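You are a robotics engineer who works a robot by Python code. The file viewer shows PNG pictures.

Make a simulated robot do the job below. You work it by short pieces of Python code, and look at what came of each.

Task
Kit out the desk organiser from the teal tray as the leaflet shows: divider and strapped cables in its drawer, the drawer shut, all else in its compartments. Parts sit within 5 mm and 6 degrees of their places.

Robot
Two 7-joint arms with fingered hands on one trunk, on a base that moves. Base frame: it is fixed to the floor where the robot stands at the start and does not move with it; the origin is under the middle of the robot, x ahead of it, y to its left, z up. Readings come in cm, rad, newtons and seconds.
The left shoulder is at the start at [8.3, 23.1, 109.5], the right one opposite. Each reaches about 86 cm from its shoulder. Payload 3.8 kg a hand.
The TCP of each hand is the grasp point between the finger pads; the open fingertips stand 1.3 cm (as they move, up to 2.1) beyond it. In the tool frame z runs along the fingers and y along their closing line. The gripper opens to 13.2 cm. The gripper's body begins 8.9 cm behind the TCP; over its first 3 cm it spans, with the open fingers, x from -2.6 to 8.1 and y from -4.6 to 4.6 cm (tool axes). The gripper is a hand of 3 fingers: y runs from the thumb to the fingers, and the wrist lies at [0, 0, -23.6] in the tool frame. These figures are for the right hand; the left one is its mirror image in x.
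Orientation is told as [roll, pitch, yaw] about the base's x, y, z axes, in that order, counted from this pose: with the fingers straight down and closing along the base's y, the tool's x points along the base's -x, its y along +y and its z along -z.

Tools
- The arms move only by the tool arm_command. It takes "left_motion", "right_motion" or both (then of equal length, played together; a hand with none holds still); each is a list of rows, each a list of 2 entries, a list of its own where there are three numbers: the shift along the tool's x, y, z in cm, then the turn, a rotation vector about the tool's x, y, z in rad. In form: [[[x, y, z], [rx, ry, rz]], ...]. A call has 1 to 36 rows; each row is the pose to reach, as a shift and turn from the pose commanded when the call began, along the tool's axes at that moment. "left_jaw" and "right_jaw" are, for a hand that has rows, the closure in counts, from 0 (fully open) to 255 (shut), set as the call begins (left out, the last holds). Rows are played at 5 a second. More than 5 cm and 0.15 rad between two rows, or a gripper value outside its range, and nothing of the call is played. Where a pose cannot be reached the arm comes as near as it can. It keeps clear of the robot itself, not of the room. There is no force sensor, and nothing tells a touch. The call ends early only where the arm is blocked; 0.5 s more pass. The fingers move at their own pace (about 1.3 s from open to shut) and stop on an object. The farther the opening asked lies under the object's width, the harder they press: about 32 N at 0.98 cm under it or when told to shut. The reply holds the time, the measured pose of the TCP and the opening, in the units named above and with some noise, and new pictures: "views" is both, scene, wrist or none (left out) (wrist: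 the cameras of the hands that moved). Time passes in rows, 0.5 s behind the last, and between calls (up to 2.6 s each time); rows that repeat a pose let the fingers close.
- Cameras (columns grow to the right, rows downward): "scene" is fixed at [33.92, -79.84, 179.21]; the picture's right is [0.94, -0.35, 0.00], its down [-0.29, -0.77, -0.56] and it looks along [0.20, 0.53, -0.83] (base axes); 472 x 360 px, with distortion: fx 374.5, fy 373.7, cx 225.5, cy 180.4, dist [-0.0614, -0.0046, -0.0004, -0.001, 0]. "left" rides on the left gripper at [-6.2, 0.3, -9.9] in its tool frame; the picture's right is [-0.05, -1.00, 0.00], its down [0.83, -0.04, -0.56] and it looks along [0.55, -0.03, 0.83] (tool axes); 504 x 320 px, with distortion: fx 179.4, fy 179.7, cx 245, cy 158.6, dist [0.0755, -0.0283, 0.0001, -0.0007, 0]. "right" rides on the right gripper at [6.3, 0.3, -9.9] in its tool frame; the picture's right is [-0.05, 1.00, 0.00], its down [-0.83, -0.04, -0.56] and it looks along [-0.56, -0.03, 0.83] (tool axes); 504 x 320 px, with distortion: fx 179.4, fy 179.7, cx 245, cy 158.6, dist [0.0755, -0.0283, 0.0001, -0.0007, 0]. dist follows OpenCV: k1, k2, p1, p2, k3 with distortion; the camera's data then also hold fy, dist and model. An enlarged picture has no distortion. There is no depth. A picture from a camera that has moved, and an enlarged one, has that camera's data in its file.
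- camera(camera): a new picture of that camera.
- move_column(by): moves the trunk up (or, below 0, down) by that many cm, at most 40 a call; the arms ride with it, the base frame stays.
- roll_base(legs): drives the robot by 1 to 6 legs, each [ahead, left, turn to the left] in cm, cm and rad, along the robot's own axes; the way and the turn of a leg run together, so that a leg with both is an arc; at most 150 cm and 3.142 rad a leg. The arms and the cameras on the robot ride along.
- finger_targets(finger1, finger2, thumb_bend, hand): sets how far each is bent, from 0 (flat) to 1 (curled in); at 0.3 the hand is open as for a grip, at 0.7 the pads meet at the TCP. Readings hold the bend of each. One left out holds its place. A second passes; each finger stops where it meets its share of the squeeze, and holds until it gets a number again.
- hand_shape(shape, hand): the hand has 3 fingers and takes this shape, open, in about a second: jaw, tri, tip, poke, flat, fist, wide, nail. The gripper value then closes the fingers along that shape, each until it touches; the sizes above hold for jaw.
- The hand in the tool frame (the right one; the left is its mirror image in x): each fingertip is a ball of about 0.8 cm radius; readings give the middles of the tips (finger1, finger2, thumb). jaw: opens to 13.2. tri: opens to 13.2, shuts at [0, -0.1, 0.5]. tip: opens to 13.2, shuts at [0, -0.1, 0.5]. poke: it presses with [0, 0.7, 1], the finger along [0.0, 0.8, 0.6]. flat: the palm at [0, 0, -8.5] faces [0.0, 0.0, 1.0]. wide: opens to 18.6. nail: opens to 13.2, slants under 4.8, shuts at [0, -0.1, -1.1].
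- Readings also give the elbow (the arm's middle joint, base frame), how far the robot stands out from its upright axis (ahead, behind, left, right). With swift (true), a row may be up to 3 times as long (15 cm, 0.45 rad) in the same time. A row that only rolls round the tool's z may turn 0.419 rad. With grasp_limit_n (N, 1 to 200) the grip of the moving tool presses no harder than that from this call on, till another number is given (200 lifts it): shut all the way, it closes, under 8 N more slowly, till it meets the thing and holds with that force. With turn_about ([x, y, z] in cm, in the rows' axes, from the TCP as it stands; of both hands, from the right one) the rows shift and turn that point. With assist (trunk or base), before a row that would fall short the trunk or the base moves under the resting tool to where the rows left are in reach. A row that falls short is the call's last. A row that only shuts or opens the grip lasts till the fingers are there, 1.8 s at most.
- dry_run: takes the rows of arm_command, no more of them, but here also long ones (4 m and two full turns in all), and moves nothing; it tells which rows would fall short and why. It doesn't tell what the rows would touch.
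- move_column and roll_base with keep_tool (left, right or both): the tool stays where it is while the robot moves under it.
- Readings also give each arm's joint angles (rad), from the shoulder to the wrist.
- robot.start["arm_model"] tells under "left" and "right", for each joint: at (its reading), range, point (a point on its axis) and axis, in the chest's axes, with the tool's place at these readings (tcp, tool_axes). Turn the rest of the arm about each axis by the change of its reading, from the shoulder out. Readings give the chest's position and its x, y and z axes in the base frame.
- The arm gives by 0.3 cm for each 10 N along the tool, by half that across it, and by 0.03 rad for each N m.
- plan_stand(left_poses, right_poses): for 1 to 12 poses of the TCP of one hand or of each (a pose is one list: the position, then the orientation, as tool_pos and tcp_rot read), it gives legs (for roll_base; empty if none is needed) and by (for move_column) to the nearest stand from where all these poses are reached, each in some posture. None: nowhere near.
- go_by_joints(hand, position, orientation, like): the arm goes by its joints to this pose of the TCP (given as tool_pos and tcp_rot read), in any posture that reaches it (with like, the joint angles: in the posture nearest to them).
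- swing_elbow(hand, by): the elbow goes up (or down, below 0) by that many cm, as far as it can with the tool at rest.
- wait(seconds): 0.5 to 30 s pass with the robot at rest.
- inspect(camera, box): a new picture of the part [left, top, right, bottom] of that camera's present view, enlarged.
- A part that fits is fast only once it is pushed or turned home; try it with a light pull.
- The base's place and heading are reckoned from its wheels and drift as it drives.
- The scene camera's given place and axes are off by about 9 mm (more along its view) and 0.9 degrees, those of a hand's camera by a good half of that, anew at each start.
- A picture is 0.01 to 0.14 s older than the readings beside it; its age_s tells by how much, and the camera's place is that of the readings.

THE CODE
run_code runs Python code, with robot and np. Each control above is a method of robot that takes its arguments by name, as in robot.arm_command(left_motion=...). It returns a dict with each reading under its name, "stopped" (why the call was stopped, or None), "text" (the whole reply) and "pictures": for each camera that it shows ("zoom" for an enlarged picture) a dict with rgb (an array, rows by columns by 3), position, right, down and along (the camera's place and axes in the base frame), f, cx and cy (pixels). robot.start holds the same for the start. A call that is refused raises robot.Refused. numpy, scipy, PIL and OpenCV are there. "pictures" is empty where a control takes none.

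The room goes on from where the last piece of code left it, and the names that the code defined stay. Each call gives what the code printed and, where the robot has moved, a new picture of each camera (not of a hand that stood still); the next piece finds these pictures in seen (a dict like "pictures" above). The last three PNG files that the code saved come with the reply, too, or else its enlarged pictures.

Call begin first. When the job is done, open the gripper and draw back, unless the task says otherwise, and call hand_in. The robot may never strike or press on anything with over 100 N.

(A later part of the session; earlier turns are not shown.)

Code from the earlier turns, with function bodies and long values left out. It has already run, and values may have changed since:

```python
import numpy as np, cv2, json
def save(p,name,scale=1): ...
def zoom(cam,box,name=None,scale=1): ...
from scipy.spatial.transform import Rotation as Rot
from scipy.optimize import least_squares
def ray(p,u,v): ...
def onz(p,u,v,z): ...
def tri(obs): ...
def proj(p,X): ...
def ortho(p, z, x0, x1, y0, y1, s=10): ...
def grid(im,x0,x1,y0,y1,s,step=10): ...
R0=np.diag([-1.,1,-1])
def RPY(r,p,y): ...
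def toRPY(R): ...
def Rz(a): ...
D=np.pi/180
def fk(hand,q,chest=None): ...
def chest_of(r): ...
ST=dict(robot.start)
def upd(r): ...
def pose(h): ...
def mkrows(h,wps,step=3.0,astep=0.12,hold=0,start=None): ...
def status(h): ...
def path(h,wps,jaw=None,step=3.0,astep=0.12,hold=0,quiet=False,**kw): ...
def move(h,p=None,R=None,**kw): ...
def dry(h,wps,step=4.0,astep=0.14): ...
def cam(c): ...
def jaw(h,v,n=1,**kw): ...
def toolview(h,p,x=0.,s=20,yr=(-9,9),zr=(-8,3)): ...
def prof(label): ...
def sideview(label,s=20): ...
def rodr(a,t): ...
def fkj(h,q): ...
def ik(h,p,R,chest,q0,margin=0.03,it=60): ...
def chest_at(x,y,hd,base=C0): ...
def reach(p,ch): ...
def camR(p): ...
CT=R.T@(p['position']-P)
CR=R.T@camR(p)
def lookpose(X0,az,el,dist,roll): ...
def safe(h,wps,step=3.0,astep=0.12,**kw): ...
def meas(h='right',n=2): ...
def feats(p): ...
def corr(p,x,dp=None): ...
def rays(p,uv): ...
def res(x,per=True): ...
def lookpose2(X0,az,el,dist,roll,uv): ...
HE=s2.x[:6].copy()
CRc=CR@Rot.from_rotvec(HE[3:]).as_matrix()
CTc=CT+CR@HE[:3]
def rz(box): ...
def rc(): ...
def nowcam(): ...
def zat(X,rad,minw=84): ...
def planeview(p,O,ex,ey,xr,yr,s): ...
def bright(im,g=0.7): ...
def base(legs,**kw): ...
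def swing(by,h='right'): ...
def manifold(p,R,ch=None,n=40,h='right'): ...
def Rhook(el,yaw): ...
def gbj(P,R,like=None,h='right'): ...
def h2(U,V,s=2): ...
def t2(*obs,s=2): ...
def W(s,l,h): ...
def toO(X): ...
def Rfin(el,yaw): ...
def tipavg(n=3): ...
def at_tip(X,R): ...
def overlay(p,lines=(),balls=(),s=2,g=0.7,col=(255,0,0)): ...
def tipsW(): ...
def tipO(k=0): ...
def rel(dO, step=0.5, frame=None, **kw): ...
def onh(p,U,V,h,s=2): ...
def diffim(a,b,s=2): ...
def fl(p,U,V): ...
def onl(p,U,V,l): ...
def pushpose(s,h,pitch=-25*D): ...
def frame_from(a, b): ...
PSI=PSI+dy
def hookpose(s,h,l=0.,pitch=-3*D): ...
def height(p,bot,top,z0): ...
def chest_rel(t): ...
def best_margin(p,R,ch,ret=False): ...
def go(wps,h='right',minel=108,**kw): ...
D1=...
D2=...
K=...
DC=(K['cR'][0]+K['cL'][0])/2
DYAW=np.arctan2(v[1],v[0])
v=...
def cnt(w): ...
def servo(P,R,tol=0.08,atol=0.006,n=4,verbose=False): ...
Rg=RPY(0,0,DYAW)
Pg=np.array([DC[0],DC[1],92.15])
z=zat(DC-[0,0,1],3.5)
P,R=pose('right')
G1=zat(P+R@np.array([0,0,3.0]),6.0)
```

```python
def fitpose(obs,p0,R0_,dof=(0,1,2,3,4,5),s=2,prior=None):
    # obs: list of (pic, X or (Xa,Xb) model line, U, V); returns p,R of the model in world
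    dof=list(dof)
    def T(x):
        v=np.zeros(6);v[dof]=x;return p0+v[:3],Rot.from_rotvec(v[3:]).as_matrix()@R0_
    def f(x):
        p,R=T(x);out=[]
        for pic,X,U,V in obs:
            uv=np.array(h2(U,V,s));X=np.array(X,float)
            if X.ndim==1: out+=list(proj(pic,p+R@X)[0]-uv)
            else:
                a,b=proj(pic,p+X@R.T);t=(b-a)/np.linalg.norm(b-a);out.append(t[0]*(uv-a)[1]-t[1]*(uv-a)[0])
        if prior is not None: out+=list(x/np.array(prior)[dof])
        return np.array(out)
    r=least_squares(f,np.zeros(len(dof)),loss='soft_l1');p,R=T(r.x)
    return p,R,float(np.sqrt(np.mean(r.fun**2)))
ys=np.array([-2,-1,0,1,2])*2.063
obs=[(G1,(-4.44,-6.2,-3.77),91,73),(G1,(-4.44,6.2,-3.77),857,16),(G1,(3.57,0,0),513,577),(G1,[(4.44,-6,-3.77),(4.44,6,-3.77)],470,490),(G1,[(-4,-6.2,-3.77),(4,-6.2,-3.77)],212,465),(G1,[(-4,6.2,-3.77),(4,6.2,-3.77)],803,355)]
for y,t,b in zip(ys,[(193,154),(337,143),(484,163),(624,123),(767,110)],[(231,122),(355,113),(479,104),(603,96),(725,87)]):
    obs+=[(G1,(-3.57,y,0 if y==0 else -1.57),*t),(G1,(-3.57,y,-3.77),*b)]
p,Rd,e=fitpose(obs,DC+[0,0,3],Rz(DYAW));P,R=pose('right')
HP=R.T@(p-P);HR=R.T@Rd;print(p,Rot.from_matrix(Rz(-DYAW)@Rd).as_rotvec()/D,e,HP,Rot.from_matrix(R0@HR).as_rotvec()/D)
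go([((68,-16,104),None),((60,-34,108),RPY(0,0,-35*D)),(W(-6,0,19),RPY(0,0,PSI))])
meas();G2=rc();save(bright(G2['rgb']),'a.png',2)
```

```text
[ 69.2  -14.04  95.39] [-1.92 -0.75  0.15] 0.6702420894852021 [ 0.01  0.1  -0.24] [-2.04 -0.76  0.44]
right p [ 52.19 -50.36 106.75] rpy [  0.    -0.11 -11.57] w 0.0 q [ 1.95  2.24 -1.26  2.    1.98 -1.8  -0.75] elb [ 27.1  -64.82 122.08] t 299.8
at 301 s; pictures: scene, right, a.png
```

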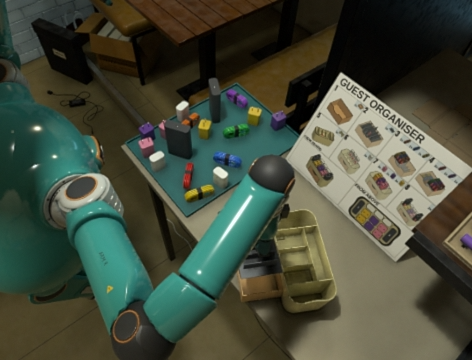

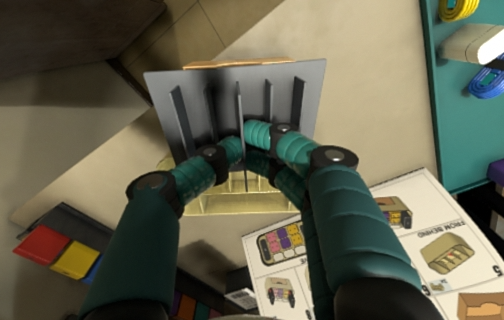

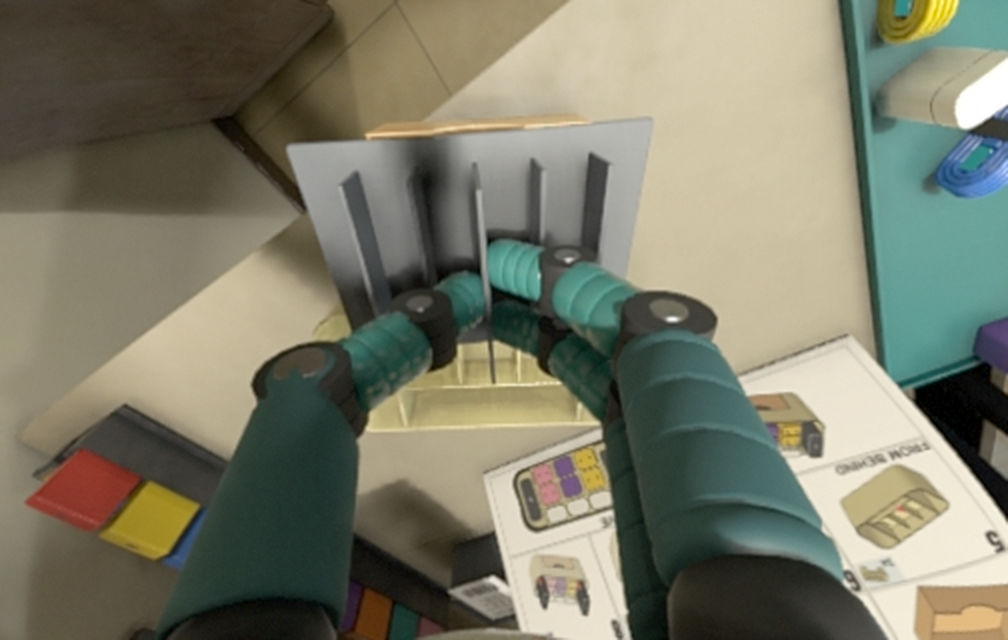

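```python
if go([(W(-6,15,18),RPY(0,0,PSI))]):
    meas();G3=zat(W(-4.5,0,4),7.5);save(bright(G3['rgb']),'a.png',2)
if go([(W(-1,-14,19),RPY(0,0.15,PSI))]):
    meas();G4=zat(W(-4.5,0,4),7.5);save(bright(G4['rgb']),'b.png',2)
```

```text
right p [ 54.82 -35.86 106.22] rpy [ -0.11  -0.11 -11.17] w 0.0 q [ 1.93  1.85 -1.14  2.05  2.   -1.77 -0.3 ] elb [ 38.92 -60.03 122.59] t 302.2
right p [ 53.9  -65.04 107.06] rpy [  0.11   8.71 -11.06] w 0.0 q [ 1.77  2.21 -1.31  1.42  1.92 -1.93 -1.33] elb [ 28.5  -64.05 123.08] t 305.6
at 307 s; pictures: scene, right, a.png, b.png
```

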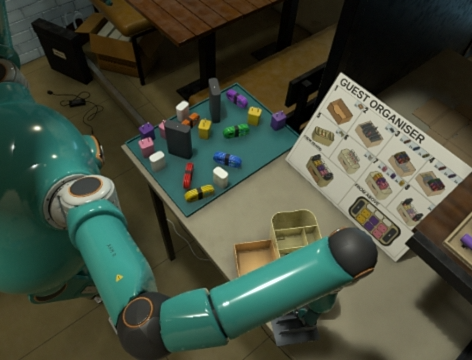

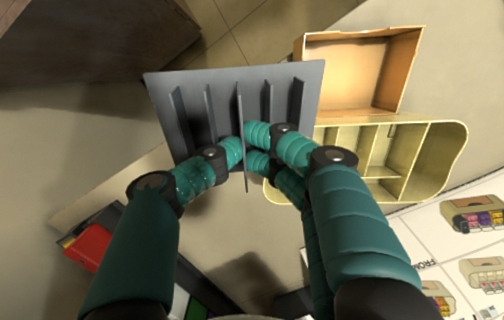

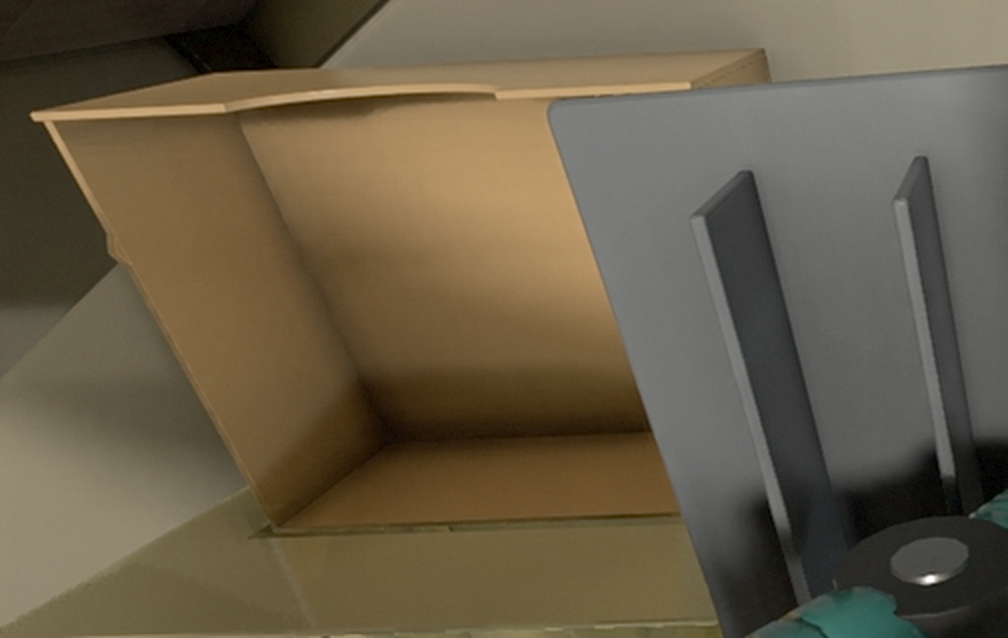

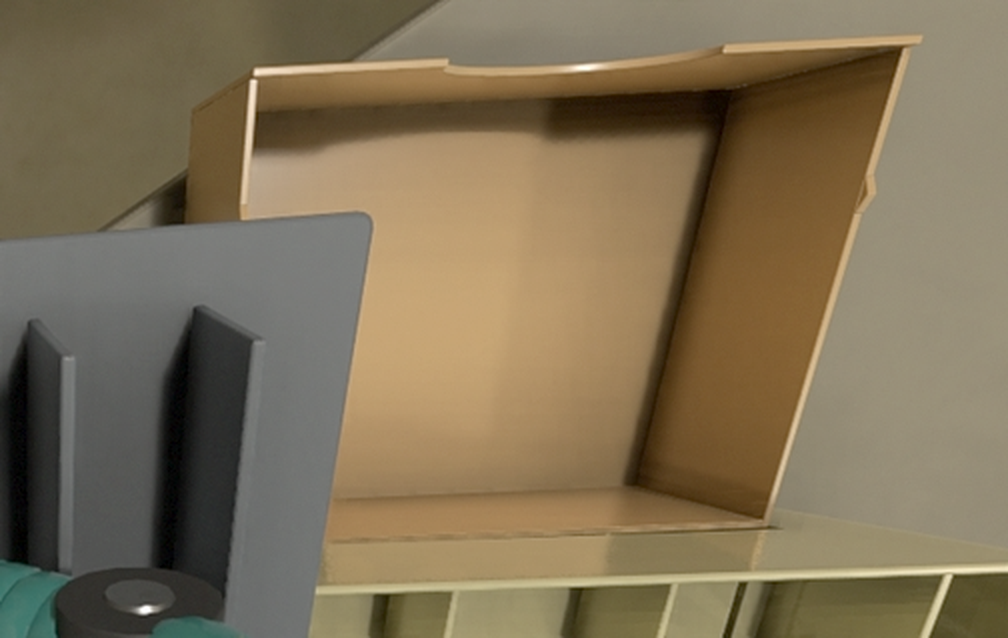

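```python
obs=[(G3,(-4.85,-6.56,5.2),31,114),(G3,(-4.85,-2.72,5.2),224,105),(G3,(-4.85,2.72,5.2),496,92),(G3,(-4.85,6.56,5.2),692,84),(G3,(-4.85,6.56,0),765,49),(G3,(-4.85,-6.56,0),215,74),(G3,(4.69,-6.41,5),277,527),(G3,(4.69,-6.41,.15),388,444),
(G4,(-4.85,-6.56,5.2),255,68),(G4,(-4.85,6.56,5.2),922,36),(G4,(-4.85,-2.72,5.2),447,60),(G4,(-4.85,2.72,5.2),724,46),(G4,(4.69,6.41,5),765,519),(G4,(4.69,6.41,.15),637,485),(G4,(-4.69,6.41,.15),729,90),(G4,(-4.85,-6.56,0),191,109)]
for ob in (obs[:8],obs[8:],obs):
    p,Rd,e=fitpose(ob,W(-4.75,0,0),Rz(PSI),dof=(0,1,2,5));print(toO(p),Rot.from_matrix(Rd).as_rotvec()[2]/D,e)
DRP,DRY=p,Rot.from_matrix(Rd).as_rotvec()[2]
def WD(s,l,h): return DRP+Rz(DRY)@np.array([s,l,h])
def toD(X): return Rz(-DRY)@(np.array(X)-DRP)
OF=WD(4.75,0,0);PSI=DRY
go([(WD(-1.5,0,17),RPY(0,0,PSI))]);meas()
P,R=pose('right');G5=zat(P+R@np.array([0,0,3.0]),6.0)
def divlines(p,Rd):
    L=[[(-4.44,-6.2,-3.77),(-4.44,6.2,-3.77),(4.44,6.2,-3.77),(4.44,-6.2,-3.77),(-4.44,-6.2,-3.77)]]
    for y in ys: t=0 if y==0 else -1.57;L.append([(-3.57,y,-3.77),(-3.57,y,t),(3.57,y,t)])
    return [p+np.array(l)@Rd.T for l in L]
save(overlay(G5,divlines(P+R@HP,R@HR)),'a.png')
```

```text
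[-4.6  -0.18 -0.12] -11.868829489104435 0.5023259132150799
[-4.51 -0.07 -0.12] -11.513103527956389 0.6866447600316822
[-4.57 -0.15 -0.08] -11.815182323824631 1.2455766434549942
right p [ 52.32 -50.62 104.77] rpy [  0.     0.29 -12.03] w 0.0 q [ 1.77  2.27 -1.21  2.01  2.   -1.69 -0.79] elb [ 26.23 -64.34 123.9 ] t 308.0
at 309 s; pictures: scene, right, a.png
```

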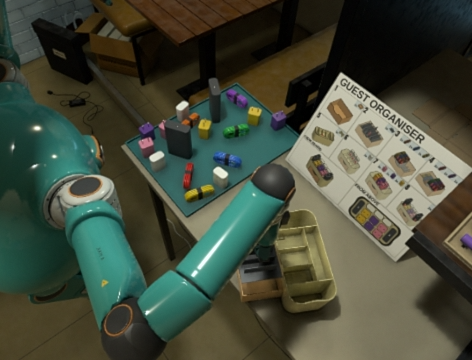

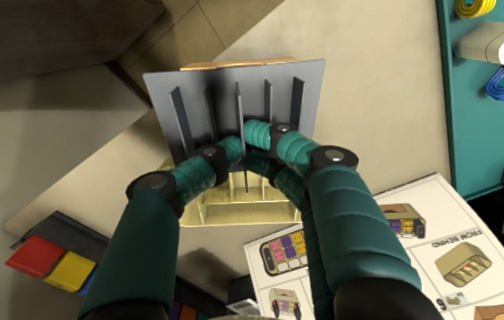

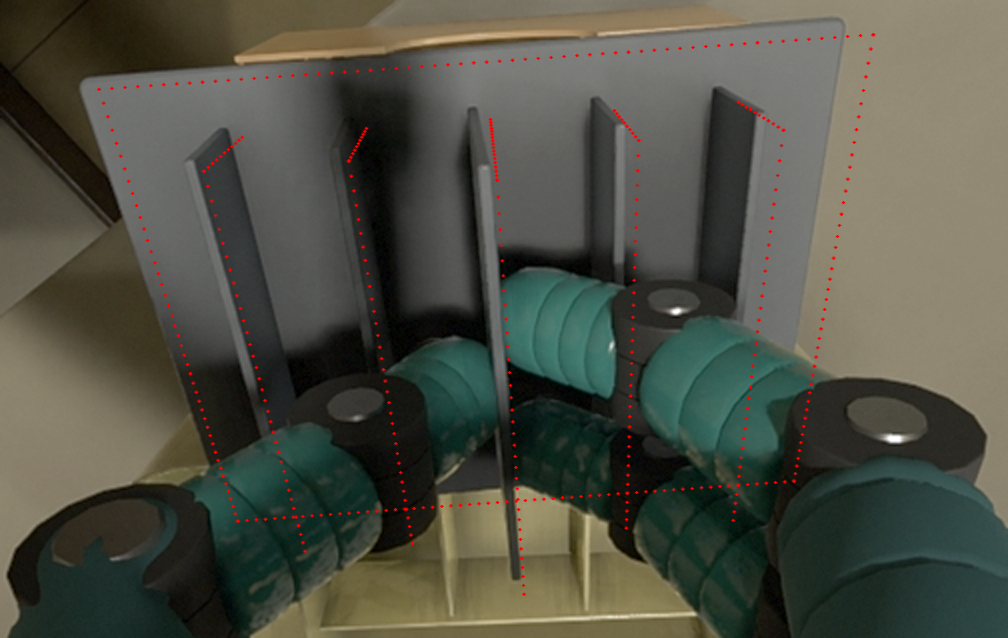

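```python
print('G5',R.T@(G5['position']-P)-CTc,Rot.from_matrix((R@CRc).T@camR(G5)).as_rotvec()*1000)
for i in range(5):
    r=upd(robot.wait(seconds=0.5));P,R=pose('right');c=rc()
    print(P,toRPY(R)*1000,'|',R.T@(c['position']-P)-CTc,Rot.from_matrix((R@CRc).T@camR(c)).as_rotvec()*1000)
print(robot.camera(camera='right')['text'])
```

```text
G5 [0.19 0.02 0.11] [-0.39 -3.42  0.96]
[ 52.34 -50.67 104.8 ] [   0.    5. -210.] | [0.19 0.02 0.11] [-0.37 -3.32  0.77]
[ 52.34 -50.66 104.8 ] [   0.    5. -210.] | [0.19 0.01 0.11] [-0.37 -3.36  0.74]
[ 52.34 -50.67 104.8 ] [   0.    5. -210.] | [0.19 0.02 0.11] [-0.34 -3.42  0.74]
[ 52.34 -50.67 104.8 ] [   0.    5. -210.] | [0.19 0.02 0.11] [-0.34 -3.42  0.74]
[ 52.34 -50.67 104.8 ] [   0.    5. -210.] | [0.19 0.02 0.11] [-0.34 -3.45  0.78]
taken
at 312 s; pictures: scene
```

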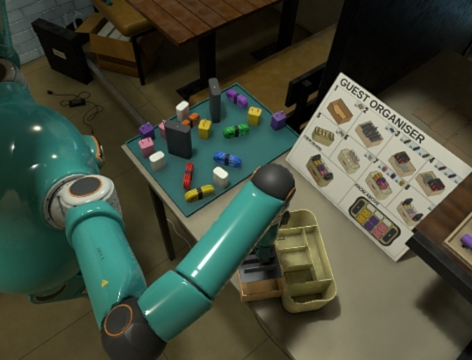

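```python
def camtool(c=None):
    c=c or cam('right');Rc=camR(c);U,_,Vt=np.linalg.svd(Rc);Rc=U@Vt
    Rt=Rc@CR.T;return np.array(c['position'])-Rt@CT,Rt
cum=np.zeros(3);Pa,Ra=pose('right');Pb,Rb=camtool()
for d in [(0,0,-1),(1,0,0),(0,1,0),(0,0,-0.2),(0,-1,0),(-1,0,0),(0,0,1),(0,0,0.2)]:
    r=upd(robot.arm_command(right_motion=[[list(map(float,d)),[0,0,0]]]*2));cum+=d
    P,R=pose('right');Pc,Rc=camtool()
    print(cum,'read',Ra.T@(P-Pa)-cum,Rot.from_matrix(Ra.T@R).as_rotvec()*1e3,'cam',Rb.T@(Pc-Pb)-cum,Rot.from_matrix(Rb.T@Rc).as_rotvec()*1e3)
```

```text
[ 0.  0. -1.] read [ 0.03 -0.06  0.08] [0. 0. 0.] cam [-0.   -0.    0.03] [-1.17  1.83 -0.27]
[ 1.  0. -1.] read [-0.01 -0.22  0.  ] [ 0. -2. -0.] cam [ 0.01 -0.17 -0.13] [-1.82 -1.83  1.02]
[ 1.  1. -1.] read [ 0.13 -0.24  0.11] [ 2.  0. -0.] cam [-0.03 -0.15 -0.04] [-2.84  1.04 -0.96]
[ 1.   1.  -1.2] read [ 0.12 -0.28  0.15] [ 2.  0. -0.] cam [-0.12 -0.17 -0.07] [-0.61  1.26  0.31]
[ 1.   0.  -1.2] read [-0.02 -0.24 -0.06] [0. 0. 0.] cam [-0.05 -0.14 -0.18] [-2.37  0.97  0.04]
[ 0.   0.  -1.2] read [-0.07 -0.26 -0.07] [ 2.  0. -0.] cam [-0.14 -0.09 -0.05] [-1.11 -0.34 -0.05]
[ 0.   0.  -0.2] read [ 0.05 -0.19  0.  ] [ 2.  0. -0.] cam [-0.1  -0.09 -0.14] [-1.95  1.17  0.85]
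[0. 0. 0.] read [ 0.   -0.19 -0.15] [0. 0. 0.] cam [-0.14 -0.09 -0.13] [-1.45 -0.6  -0.65]
at 317 s; pictures: scene
```

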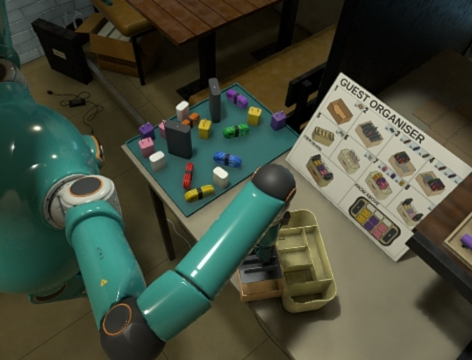

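```python
SM=[];rng=np.random.default_rng(1);cum=np.zeros(3)
for i in range(30):
    tgt=np.r_[rng.uniform(-.8,.8,2),rng.uniform(-1.5,0)] if i<29 else np.zeros(3)
    d=tgt-cum;cum=tgt
    r=upd(robot.arm_command(right_motion=[[list(map(float,d)),[0,0,0]]]));P,R=pose('right');c=cam('right')
    Pf,Rf_,_=fk('right',ST['right_joint angles'],chest_of(ST))
    SM.append((P,R,np.array(c['position']),camR(c),Pf,Rf_,cum.copy()))
CT=np.mean([R.T@(cp-P) for P,R,cp,cR,*_ in SM],0);CR=Rot.from_matrix(np.array([R.T@cR for P,R,cp,cR,*_ in SM])).mean().as_matrix()
print(np.round(CT,3).tolist(),np.round(CR,4).tolist())
A=np.array([s[0] for s in SM]);B=np.array([s[2]-s[3]@CR.T@CT for s in SM]);C=np.array([s[4] for s in SM]);Q=np.array([s[1]@s[6] for s in SM])
for n,X in dict(read_cam=A-B,read_fk=A-C,cam_fk=B-C,read_cmd=A-Q,cam_cmd=B-Q,fk_cmd=C-Q).items(): print(n,np.round(X.std(0),3).tolist())
ra=Rot.from_matrix(np.array([s[1] for s in SM]));rb=Rot.from_matrix(np.array([s[3]@CR.T for s in SM]))
print('rot std read',np.round((ra*ra.mean().inv()).as_rotvec().std(0)*1e3,2),'cam',np.round((rb*rb.mean().inv()).as_rotvec().std(0)*1e3,2),'diff',np.round((ra*rb.inv()).as_rotvec().std(0)*1e3,2))
CRc=CR@Rot.from_rotvec(HE[3:]).as_matrix();CTc=CT+CR@HE[:3]
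```

```text
[6.204, 0.316, -9.856] [[-0.0524, -0.8306, -0.5545], [0.9986, -0.0439, -0.0285], [-0.0007, -0.5552, 0.8317]]
read_cam [0.087, 0.097, 0.074]
read_fk [0.082, 0.108, 0.083]
cam_fk [0.098, 0.101, 0.074]
read_cmd [0.119, 0.089, 0.082]
cam_cmd [0.101, 0.088, 0.095]
fk_cmd [0.071, 0.122, 0.096]
rot std read [1.66 1.11 0.93] cam [1.19 1.23 0.98] diff [1.64 1.16 1.34]
at 335 s; pictures: scene
```

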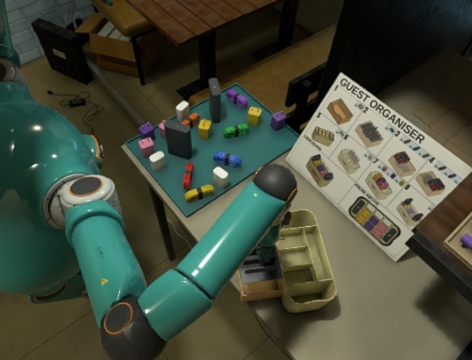

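```python
CMD={};FUS={}
def rmean(Rs,w=None): return Rot.from_matrix(np.array(Rs)).mean(w).as_matrix()
def fuse(c=None):
    P,R=pose('right');Pc,Rc=camtool(c);Rm=rmean([R,Rc]);c=c
    FUS['p']=(P+Pc)/2;FUS['R']=Rm;FUS['t']=ST['clock'];return FUS['p'],Rm
def meas(h='right',n=1):
    upd(robot.wait(seconds=0.5));return fuse()
def cur():
    if FUS.get('t')!=ST['clock']: fuse()
    return FUS['p'],FUS['R']
def setcam(q):
    P,R=cur();q=dict(q);Rc=R@CRc;q['position']=P+R@CTc;q['right'],q['down'],q['along']=Rc.T;q['P']=P;q['R']=R;return q
def rz(box): return setcam(zoom('right',box))
def rc(): return setcam(cam('right'))
def nowcam(): return setcam(dict(f=179.4,fy=179.7,cx=245,cy=158.6,dist=np.array([0.0755,-0.0283,0.0001,-0.0007,0])))
def tipsW():
    P,R=cur();return [P+R@np.array(t) for t in ST['right_fingertips']]
def sync(g=1.0):
    P,R=cur()
    if g>=1 or 'p' not in CMD: CMD['p'],CMD['R']=P.copy(),R.copy()
    else: CMD['p']=CMD['p']+g*(P-CMD['p']);CMD['R']=rmean([CMD['R'],R],[1-g,g])
def rpath(wps,step=3.0,astep=0.12,hold=0,jaw=None,check=False,g=0.3,quiet=True,**kw):
    rows=mkrows('right',wps,step,astep,hold,start=(CMD['p'],CMD['R']));assert len(rows)<=36,len(rows)
    if check:
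        r=robot.dry_run(right_motion=rows)
        if not r['text'].startswith('every row'): print('NOT DONE:',r['text'].split('\n')[0]);return False
    a=dict(right_motion=rows)
    if jaw is not None:a['right_jaw']=int(jaw)
    r=upd(robot.arm_command(**a,**kw));Rc=CMD['R']
    CMD['p']=CMD['p']+Rc@np.array(rows[-1][0]);CMD['R']=Rc@Rot.from_rotvec(rows[-1][1]).as_matrix()
    odd=[l for l in r['text'].split('\n') if ':' not in l[:32] or l.startswith('right hand')]
    P,R=cur();e=P-CMD['p'];ok=True
    if r['stopped'] or odd: print('!!',r['stopped'],odd,'err',e);sync();ok=False
    elif np.linalg.norm(e)>0.45: print('large tracking error',e)
    elif g>0: sync(g)
    if ST['right_elbow'][2]<109: print('LOW ELBOW',ST['right_elbow'])
    if not quiet: status('right')
    return ok
def go(wps,**kw):
    if not rpath(wps,check=True,**kw): raise RuntimeError('go failed')
    return True
def mv(P=None,R=None,step=0.6,g=0.0,**kw): return rpath([(P,R)],step=step,g=g,**kw)
def rel(dO,step=0.5,frame=None,**kw): return mv(CMD['p']+Rz(PSI if frame is None else frame)@np.array(dO,float),None,step=step,**kw)
def servo(P,R,tol=0.1,atol=0.005,n=3):
    for i in range(n):
        if np.linalg.norm(CMD['p']-P)>1e-6 or i>0: mv(P,R,step=1.0)
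        p,Rm=cur();e=np.array(P)-p;a=np.linalg.norm(Rot.from_matrix(Rm.T@R).as_rotvec())
        if (np.linalg.norm(e)<tol and a<atol) or i==n-1: break
        sync(0.7)
    print('servo err',e,round(a/D,2),'n',i);return e
meas();sync()
P,R=cur();G5=zat(P+R@np.array([0,0,3.0]),6.0);save(bright(G5['rgb']),'a.png',2)
```

```text
at 336 s; pictures: scene, a.png
```

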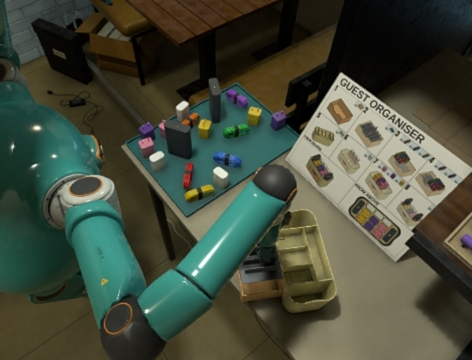

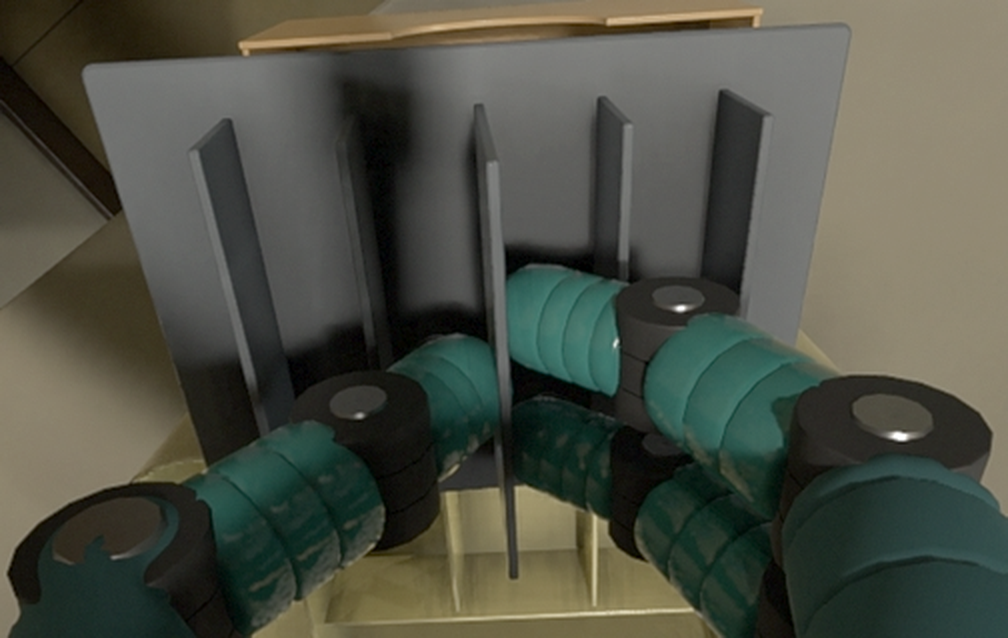

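```python
obs=[(G5,(-4.44,-6.2,-3.77),82,65),(G5,(-4.44,6.2,-3.77),851,23),(G5,(3.57,0,0),513,577),(G5,[(4.44,-6,-3.77),(4.44,6,-3.77)],470,490),(G5,[(-4,-6.2,-3.77),(4,-6.2,-3.77)],200,440),(G5,[(-4,6.2,-3.77),(4,6.2,-3.77)],802,335)]
for y,t,b in zip(ys,[(194,151),(339,145),(491,163),(627,126),(767,115)],[(228,119),None,(479,103),(603,96),(724,89)]):
    obs+=[(G5,(-3.57,y,0 if y==0 else -1.57),*t)]+([(G5,(-3.57,y,-3.77),*b)] if b else [])
p,Rd,e=fitpose(obs,P+R@HP,R@HR);HP=R.T@(p-P);HR=R.T@Rd;print(e,HP,Rot.from_matrix(R0@HR).as_rotvec()/D)
print('drawer front',toD(onz(G5,*h2(239,42),DRP[2]+5.2)),toD(onz(G5,*h2(763,9),DRP[2]+5.2)))
def objpose(Xw,Rw):  # tool pose that puts the held object's frame at Xw,Rw
    Rt=Rw@HR.T;return Xw-Rt@HP,Rt
DH=3.77+0.17
go([objpose(WD(-0.9,0,11+DH),Rz(DRY)),(*objpose(WD(-0.7,0,6.6+DH),Rz(DRY)),0.8)])
servo(*objpose(WD(-0.05,0,6.0+DH),Rz(DRY)))
def drlines(p=None,yaw=None):
    L=[[(-4.85,-6.56,5.2),(-4.85,-2.72,5.2)],[(-4.85,2.72,5.2),(-4.85,6.56,5.2)],[(-4.69,-6.41,5),(4.69,-6.41,5),(4.69,6.41,5),(-4.69,6.41,5)]]
    return [([WD(*x) for x in l],(0,255,0)) for l in L]
P,R=cur();G6=zat(P+R@np.array([1,0,3.5]),7.2);save(overlay(G6,divlines(P+R@HP,R@HR)+drlines()),'a.png')
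```

```text
0.7260596335268373 [ 0.02  0.01 -0.13] [-3.67 -0.32 -0.39]
drawer front [-4.78 -6.53  5.2 ] [-4.8   6.58  5.2 ]
!! None ["right joints allow a turn about the tool's z of: [4.014, -2.094]"] err [-0.27 -0.    0.18]
Traceback (most recent call last):
  File "code79", line 10, in <module>
    go([objpose(WD(-0.9,0,11+DH),Rz(DRY)),(*objpose(WD(-0.7,0,6.6+DH),Rz(DRY)),0.8)])
    ~~^^^^^^^^^^^^^^^^^^^^^^^^^^^^^^^^^^^^^^^^^^^^^^^^^^^^^^^^^^^^^^^^^^^^^^^^^^^^^^^
  File "code78", line 41, in go
    if not rpath(wps,check=True,**kw): raise RuntimeError('go failed')
                                       ^^^^^^^^^^^^^^^^^^^^^^^^^^^^^^^
RuntimeError: go failed
at 338 s; pictures: scene, right
```

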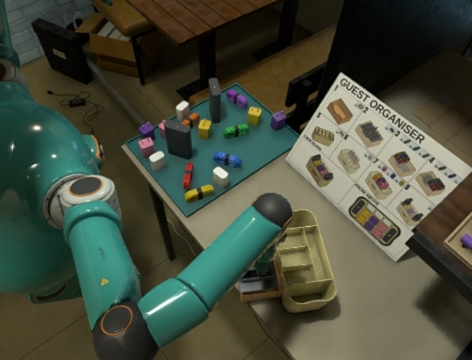

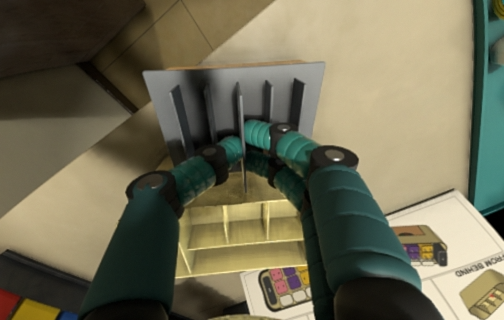

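```python
def oddlines(t): return [l for l in t.split('\n') if l and (':' not in l[:60] or any(w in l for w in ('out of reach','blocked','short','backed')))]
def rpath(wps,step=3.0,astep=0.12,hold=0,jaw=None,check=False,g=0.3,quiet=True,**kw):
    rows=mkrows('right',wps,step,astep,hold,start=(CMD['p'],CMD['R']));assert len(rows)<=36,len(rows)
    if check:
        r=robot.dry_run(right_motion=rows)
        if not r['text'].startswith('every row'): print('NOT DONE:',r['text'].split('\n')[0]);return False
    a=dict(right_motion=rows)
    if jaw is not None:a['right_jaw']=int(jaw)
    r=upd(robot.arm_command(**a,**kw));Rc=CMD['R']
    CMD['p']=CMD['p']+Rc@np.array(rows[-1][0]);CMD['R']=Rc@Rot.from_rotvec(rows[-1][1]).as_matrix()
    odd=oddlines(r['text'])
    P,R=cur();e=P-CMD['p'];ok=True;CMD['e']=e
    if r['stopped'] or odd: print('!!',r['stopped'],odd,'err',e);sync();ok=False
    elif np.linalg.norm(e)>0.45: print('large tracking error',e)
    elif g>0: sync(g)
    if ST['right_elbow'][2]<109: print('LOW ELBOW',ST['right_elbow'])
    if not quiet: status('right')
    return ok
servo(*objpose(WD(-0.1,0,6.2+DH),Rz(DRY)))
def drlines(p=None,yaw=None):
    L=[[(-4.85,-6.56,5.2),(-4.85,-2.72,5.2)],[(-4.85,2.72,5.2),(-4.85,6.56,5.2)],[(-4.69,-6.41,5),(4.69,-6.41,5),(4.69,6.41,5),(-4.69,6.41,5)]]
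    return [([WD(*x) for x in l],(0,255,0)) for l in L]
P,R=cur();G6=zat(P+R@np.array([1,0,3.5]),7.2);save(overlay(G6,divlines(P+R@HP,R@HR)+drlines()),'a.png')
zoom('scene',[235,235,295,310],'b.png',2)
```

```text
servo err [ 0.06  0.05 -0.  ] 0.16 n 2
at 339 s; pictures: scene, right, a.png, b.png
```

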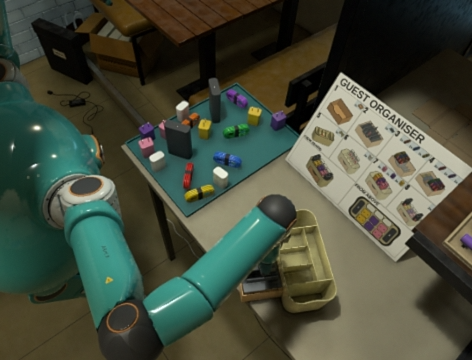

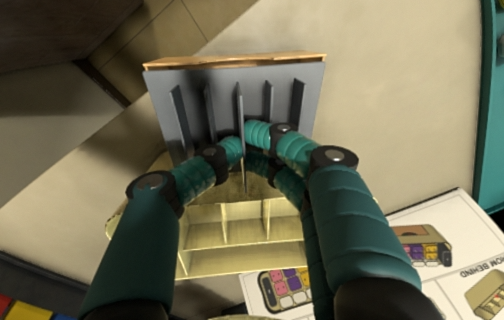

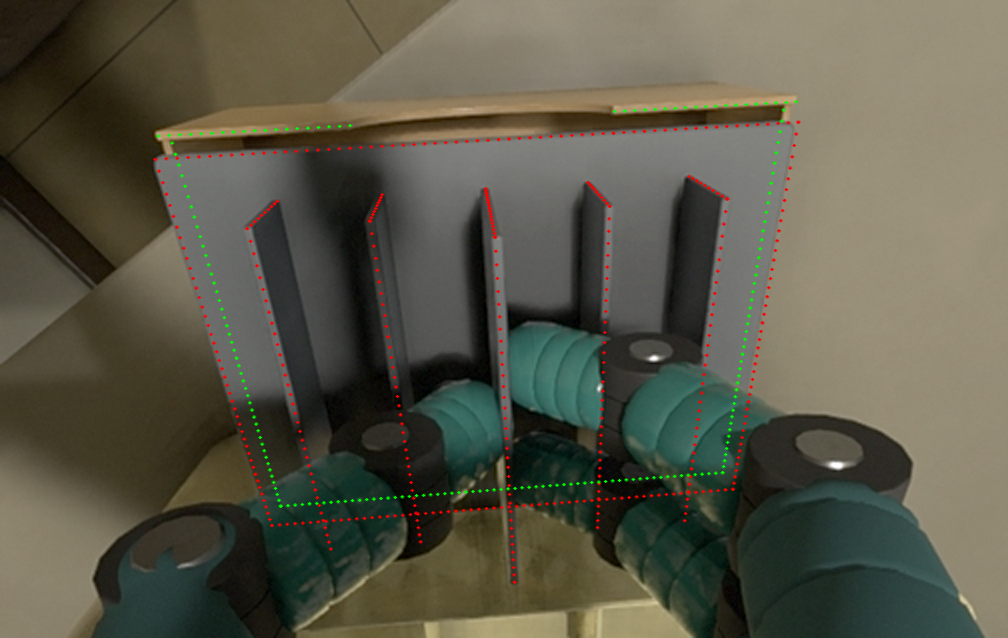

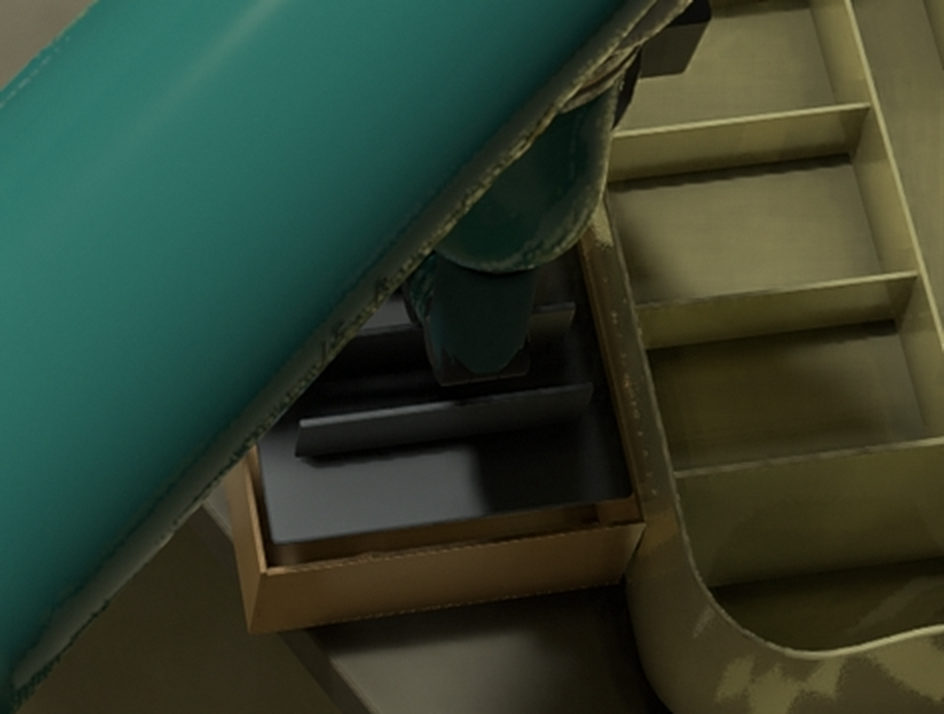

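```python
mv(*objpose(WD(-0.06,0,4.2+DH),Rz(DRY)),step=0.25);print(CMD['e'])
P,R=cur();G6=zat(P+R@np.array([1,0,3.5]),7.6);save(overlay(G6,divlines(P+R@HP,R@HR)+drlines()),'a.png')
```

```text
[ 0.07  0.22 -0.  ]
at 342 s; pictures: scene, right, a.png
```

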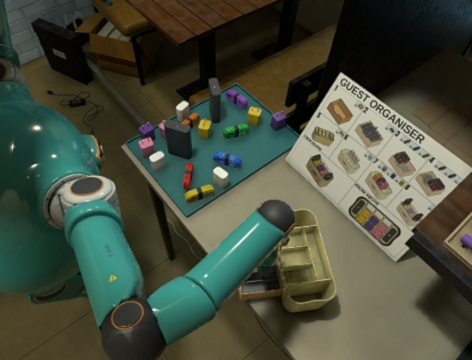

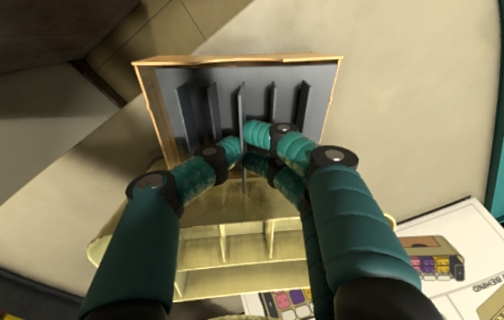

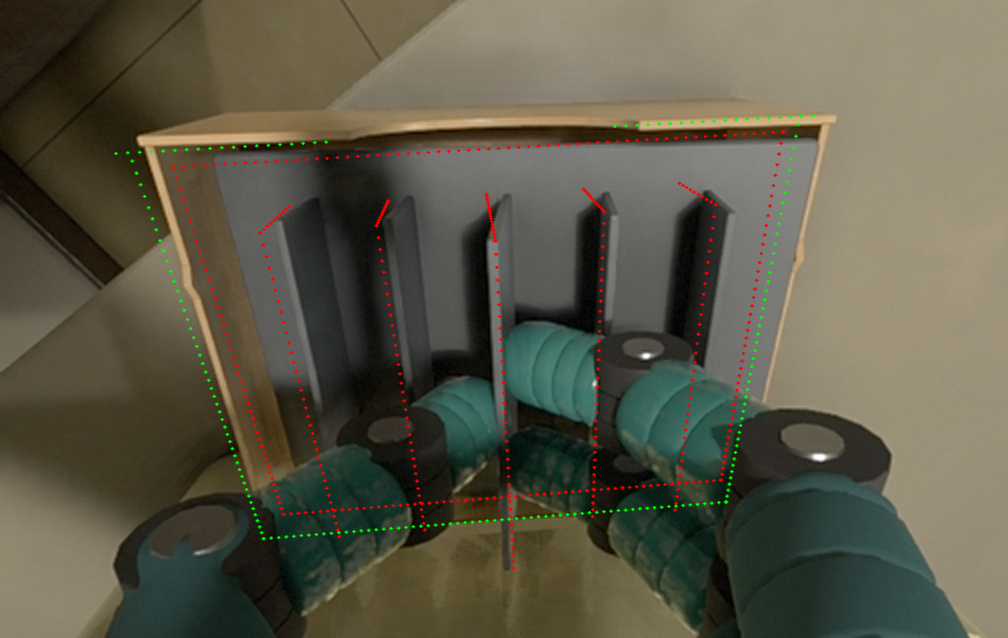

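```python
obs=[(G6,(-4.44,-6.2,-3.77),213,157),(G6,(-4.44,6.2,-3.77),817,140),(G6,(3.57,0,0),507,569),(G6,[(-4,-6.2,-3.77),(4,-6.2,-3.77)],287,450)]
for y,t,b in zip(ys,[(278,219),None,(492,242),(615,217),(732,212)],[(317,198),(411,197),(508,193),(608,192),(710,191)]):
    obs+=([(G6,(-3.57,y,0 if y==0 else -1.57),*t)] if t else [])+[(G6,(-3.57,y,-3.77),*b)]
p,Rd,e=fitpose(obs,P+R@HP,R@HR);HP=R.T@(p-P);HR=R.T@Rd;print(e,HP,Rot.from_matrix(R0@HR).as_rotvec()/D)
obs=[(G6,(-4.85,-6.56,5.2),137,138),(G6,(-4.85,6.56,5.2),836,115),(G6,[(-4,-6.48,5),(4,-6.48,5)],250,480),(G6,[(-4,6.48,5),(4,6.48,5)],768,400),(G6,(-4.85,6.56,0),733,100)]
pd,Rdd,e=fitpose(obs,DRP,Rz(DRY),dof=(0,1,5));print(e,toD(pd),(Rot.from_matrix(Rdd).as_rotvec()[2]-DRY)/D)
DRP,DRY=pd,Rot.from_matrix(Rdd).as_rotvec()[2]
for c in [(-4.44,-6.2),(-4.44,6.2),(4.44,6.2),(4.44,-6.2)]: print(toD(p+Rd@np.array([*c,-3.77])))
save(overlay(G6,divlines(p,Rd)+drlines()),'a.png');zoom('scene',[235,235,295,310],'b.png',2)
```

```text
0.7774814264805672 [ 0.04 -0.08 -0.15] [ 3.82 -0.99 -1.18]
1.3726916889111456 [-0.1   0.38  0.  ] -1.1425864517369169
[-4.32 -5.91  3.55]
[-4.42  6.38  5.19]
[4.46 6.44 5.27]
[ 4.56 -5.85  3.63]
at 342 s; pictures: a.png, b.png
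```

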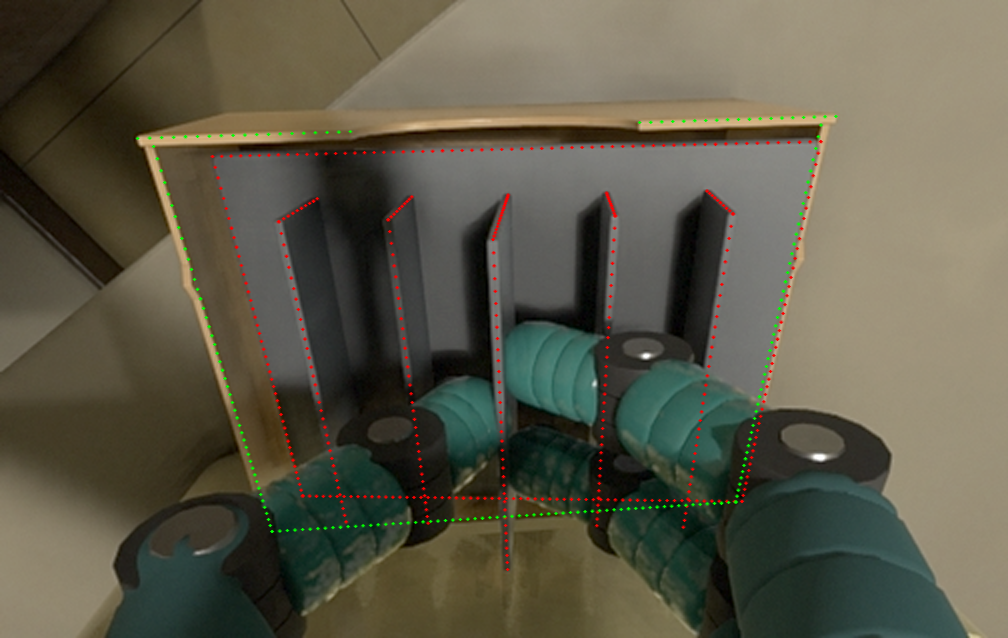

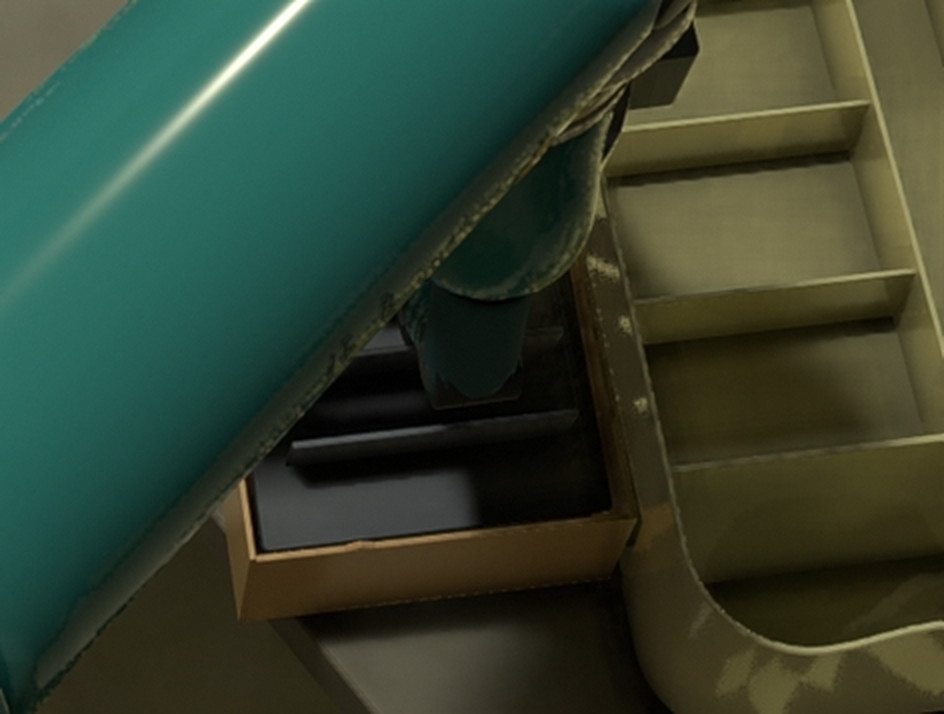

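```python
rel([0,-0.2,0.9],step=0.2);print(CMD['e'])
P,R=cur();G6=zat(P+R@np.array([1,0,3.5]),7.6);save(overlay(G6,divlines(P+R@HP,R@HR)+drlines()),'a.png');zoom('scene',[235,235,295,310],'b.png',2)
```

```text
[-0.02  0.17  0.01]
at 343 s; pictures: scene, right, a.png, b.png
```

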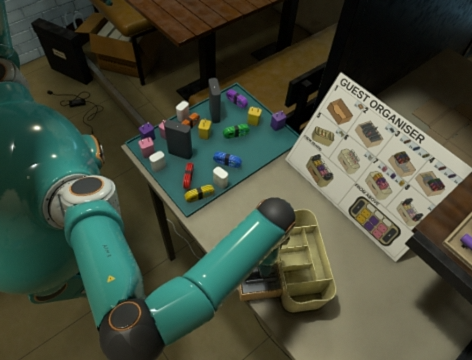

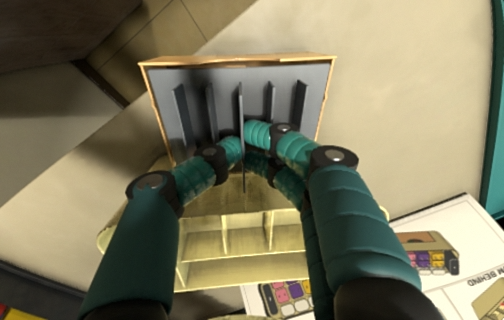

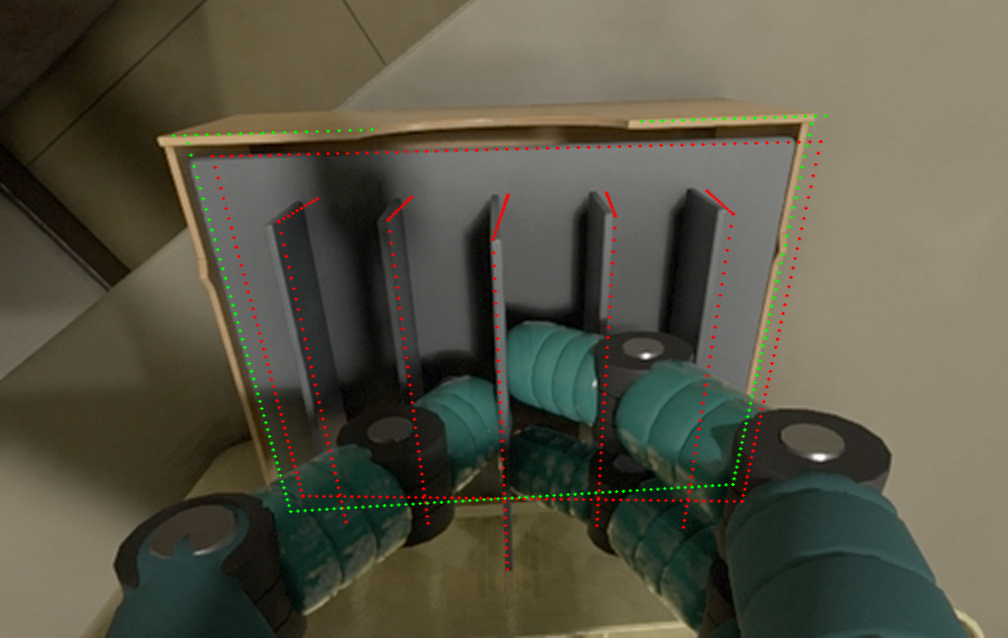

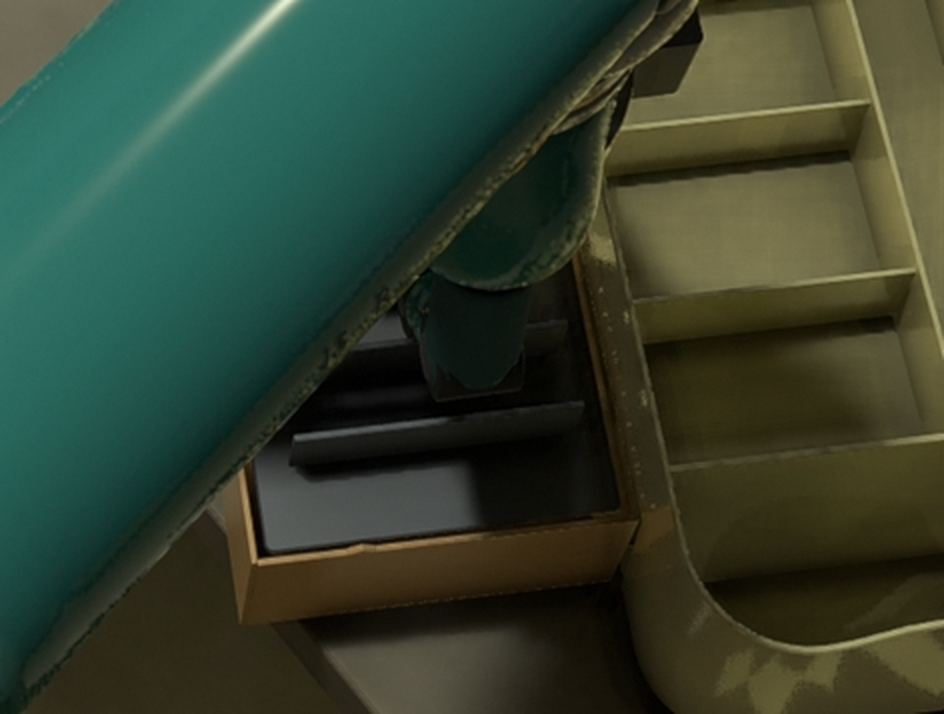

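```python
obs=[(G6,(-4.44,-6.2,-3.77),189,155),(G6,(-4.44,6.2,-3.77),796,140),(G6,(3.57,0,0),508,571)]
for y,t,b in zip(ys,[(270,226),(385,216),(496,239),(610,215),(724,209)],[(301,203),(398,200),(495,195),(594,192),(691,188)]):
    obs+=([(G6,(-3.57,y,0 if y==0 else -1.57),*t)] if t else [])+[(G6,(-3.57,y,-3.77),*b)]
p,Rd,e=fitpose(obs,P+R@HP,R@HR);HP=R.T@(p-P);HR=R.T@Rd;print(e,HP,Rot.from_matrix(R0@HR).as_rotvec()/D)
obs=[(G6,(-4.85,-6.56,5.2),159,139),(G6,(-4.85,6.56,5.2),815,115),(G6,[(-4,-6.48,5),(4,-6.48,5)],270,490),(G6,[(-4,6.48,5),(4,6.48,5)],752,395),(G6,(-4.85,6.56,0),724,99),(G6,(-4.85,-6.56,0),246,114)]
pd,Rdd,e=fitpose(obs,DRP,Rz(DRY),dof=(0,1,2,5));print(e,toD(pd),(Rot.from_matrix(Rdd).as_rotvec()[2]-DRY)/D)
DRP,DRY=pd,Rot.from_matrix(Rdd).as_rotvec()[2];print(toO(DRP),(DRY-PSI)/D)
for c in [(-4.44,-6.2),(-4.44,6.2),(4.44,6.2),(4.44,-6.2)]: print(toD(p+Rd@np.array([*c,-3.77])))
```

```text
0.8228258508601246 [ 0.04 -0.02 -0.16] [-1.01 -1.22 -1.42]
1.3246828578694403 [ 0.01 -0.22  0.11] 0.20897002920147217
[-4.84  0.16  0.11] -0.9336164225354447
[-4.42 -6.24  4.85]
[-4.43  6.14  5.43]
[4.45 6.14 5.55]
[ 4.45 -6.25  4.97]
at 343 s; pictures: none, as the robot has not moved
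```

```python
rel([0,-0.05,-1.2],step=0.15);print(CMD['e'])
P,R=cur();G6=zat(P+R@np.array([1,0,3.5]),7.8);save(overlay(G6,divlines(P+R@HP,R@HR)+drlines()),'a.png')
```

```text
[0.02 0.22 0.03]
at 345 s; pictures: scene, right, a.png
```

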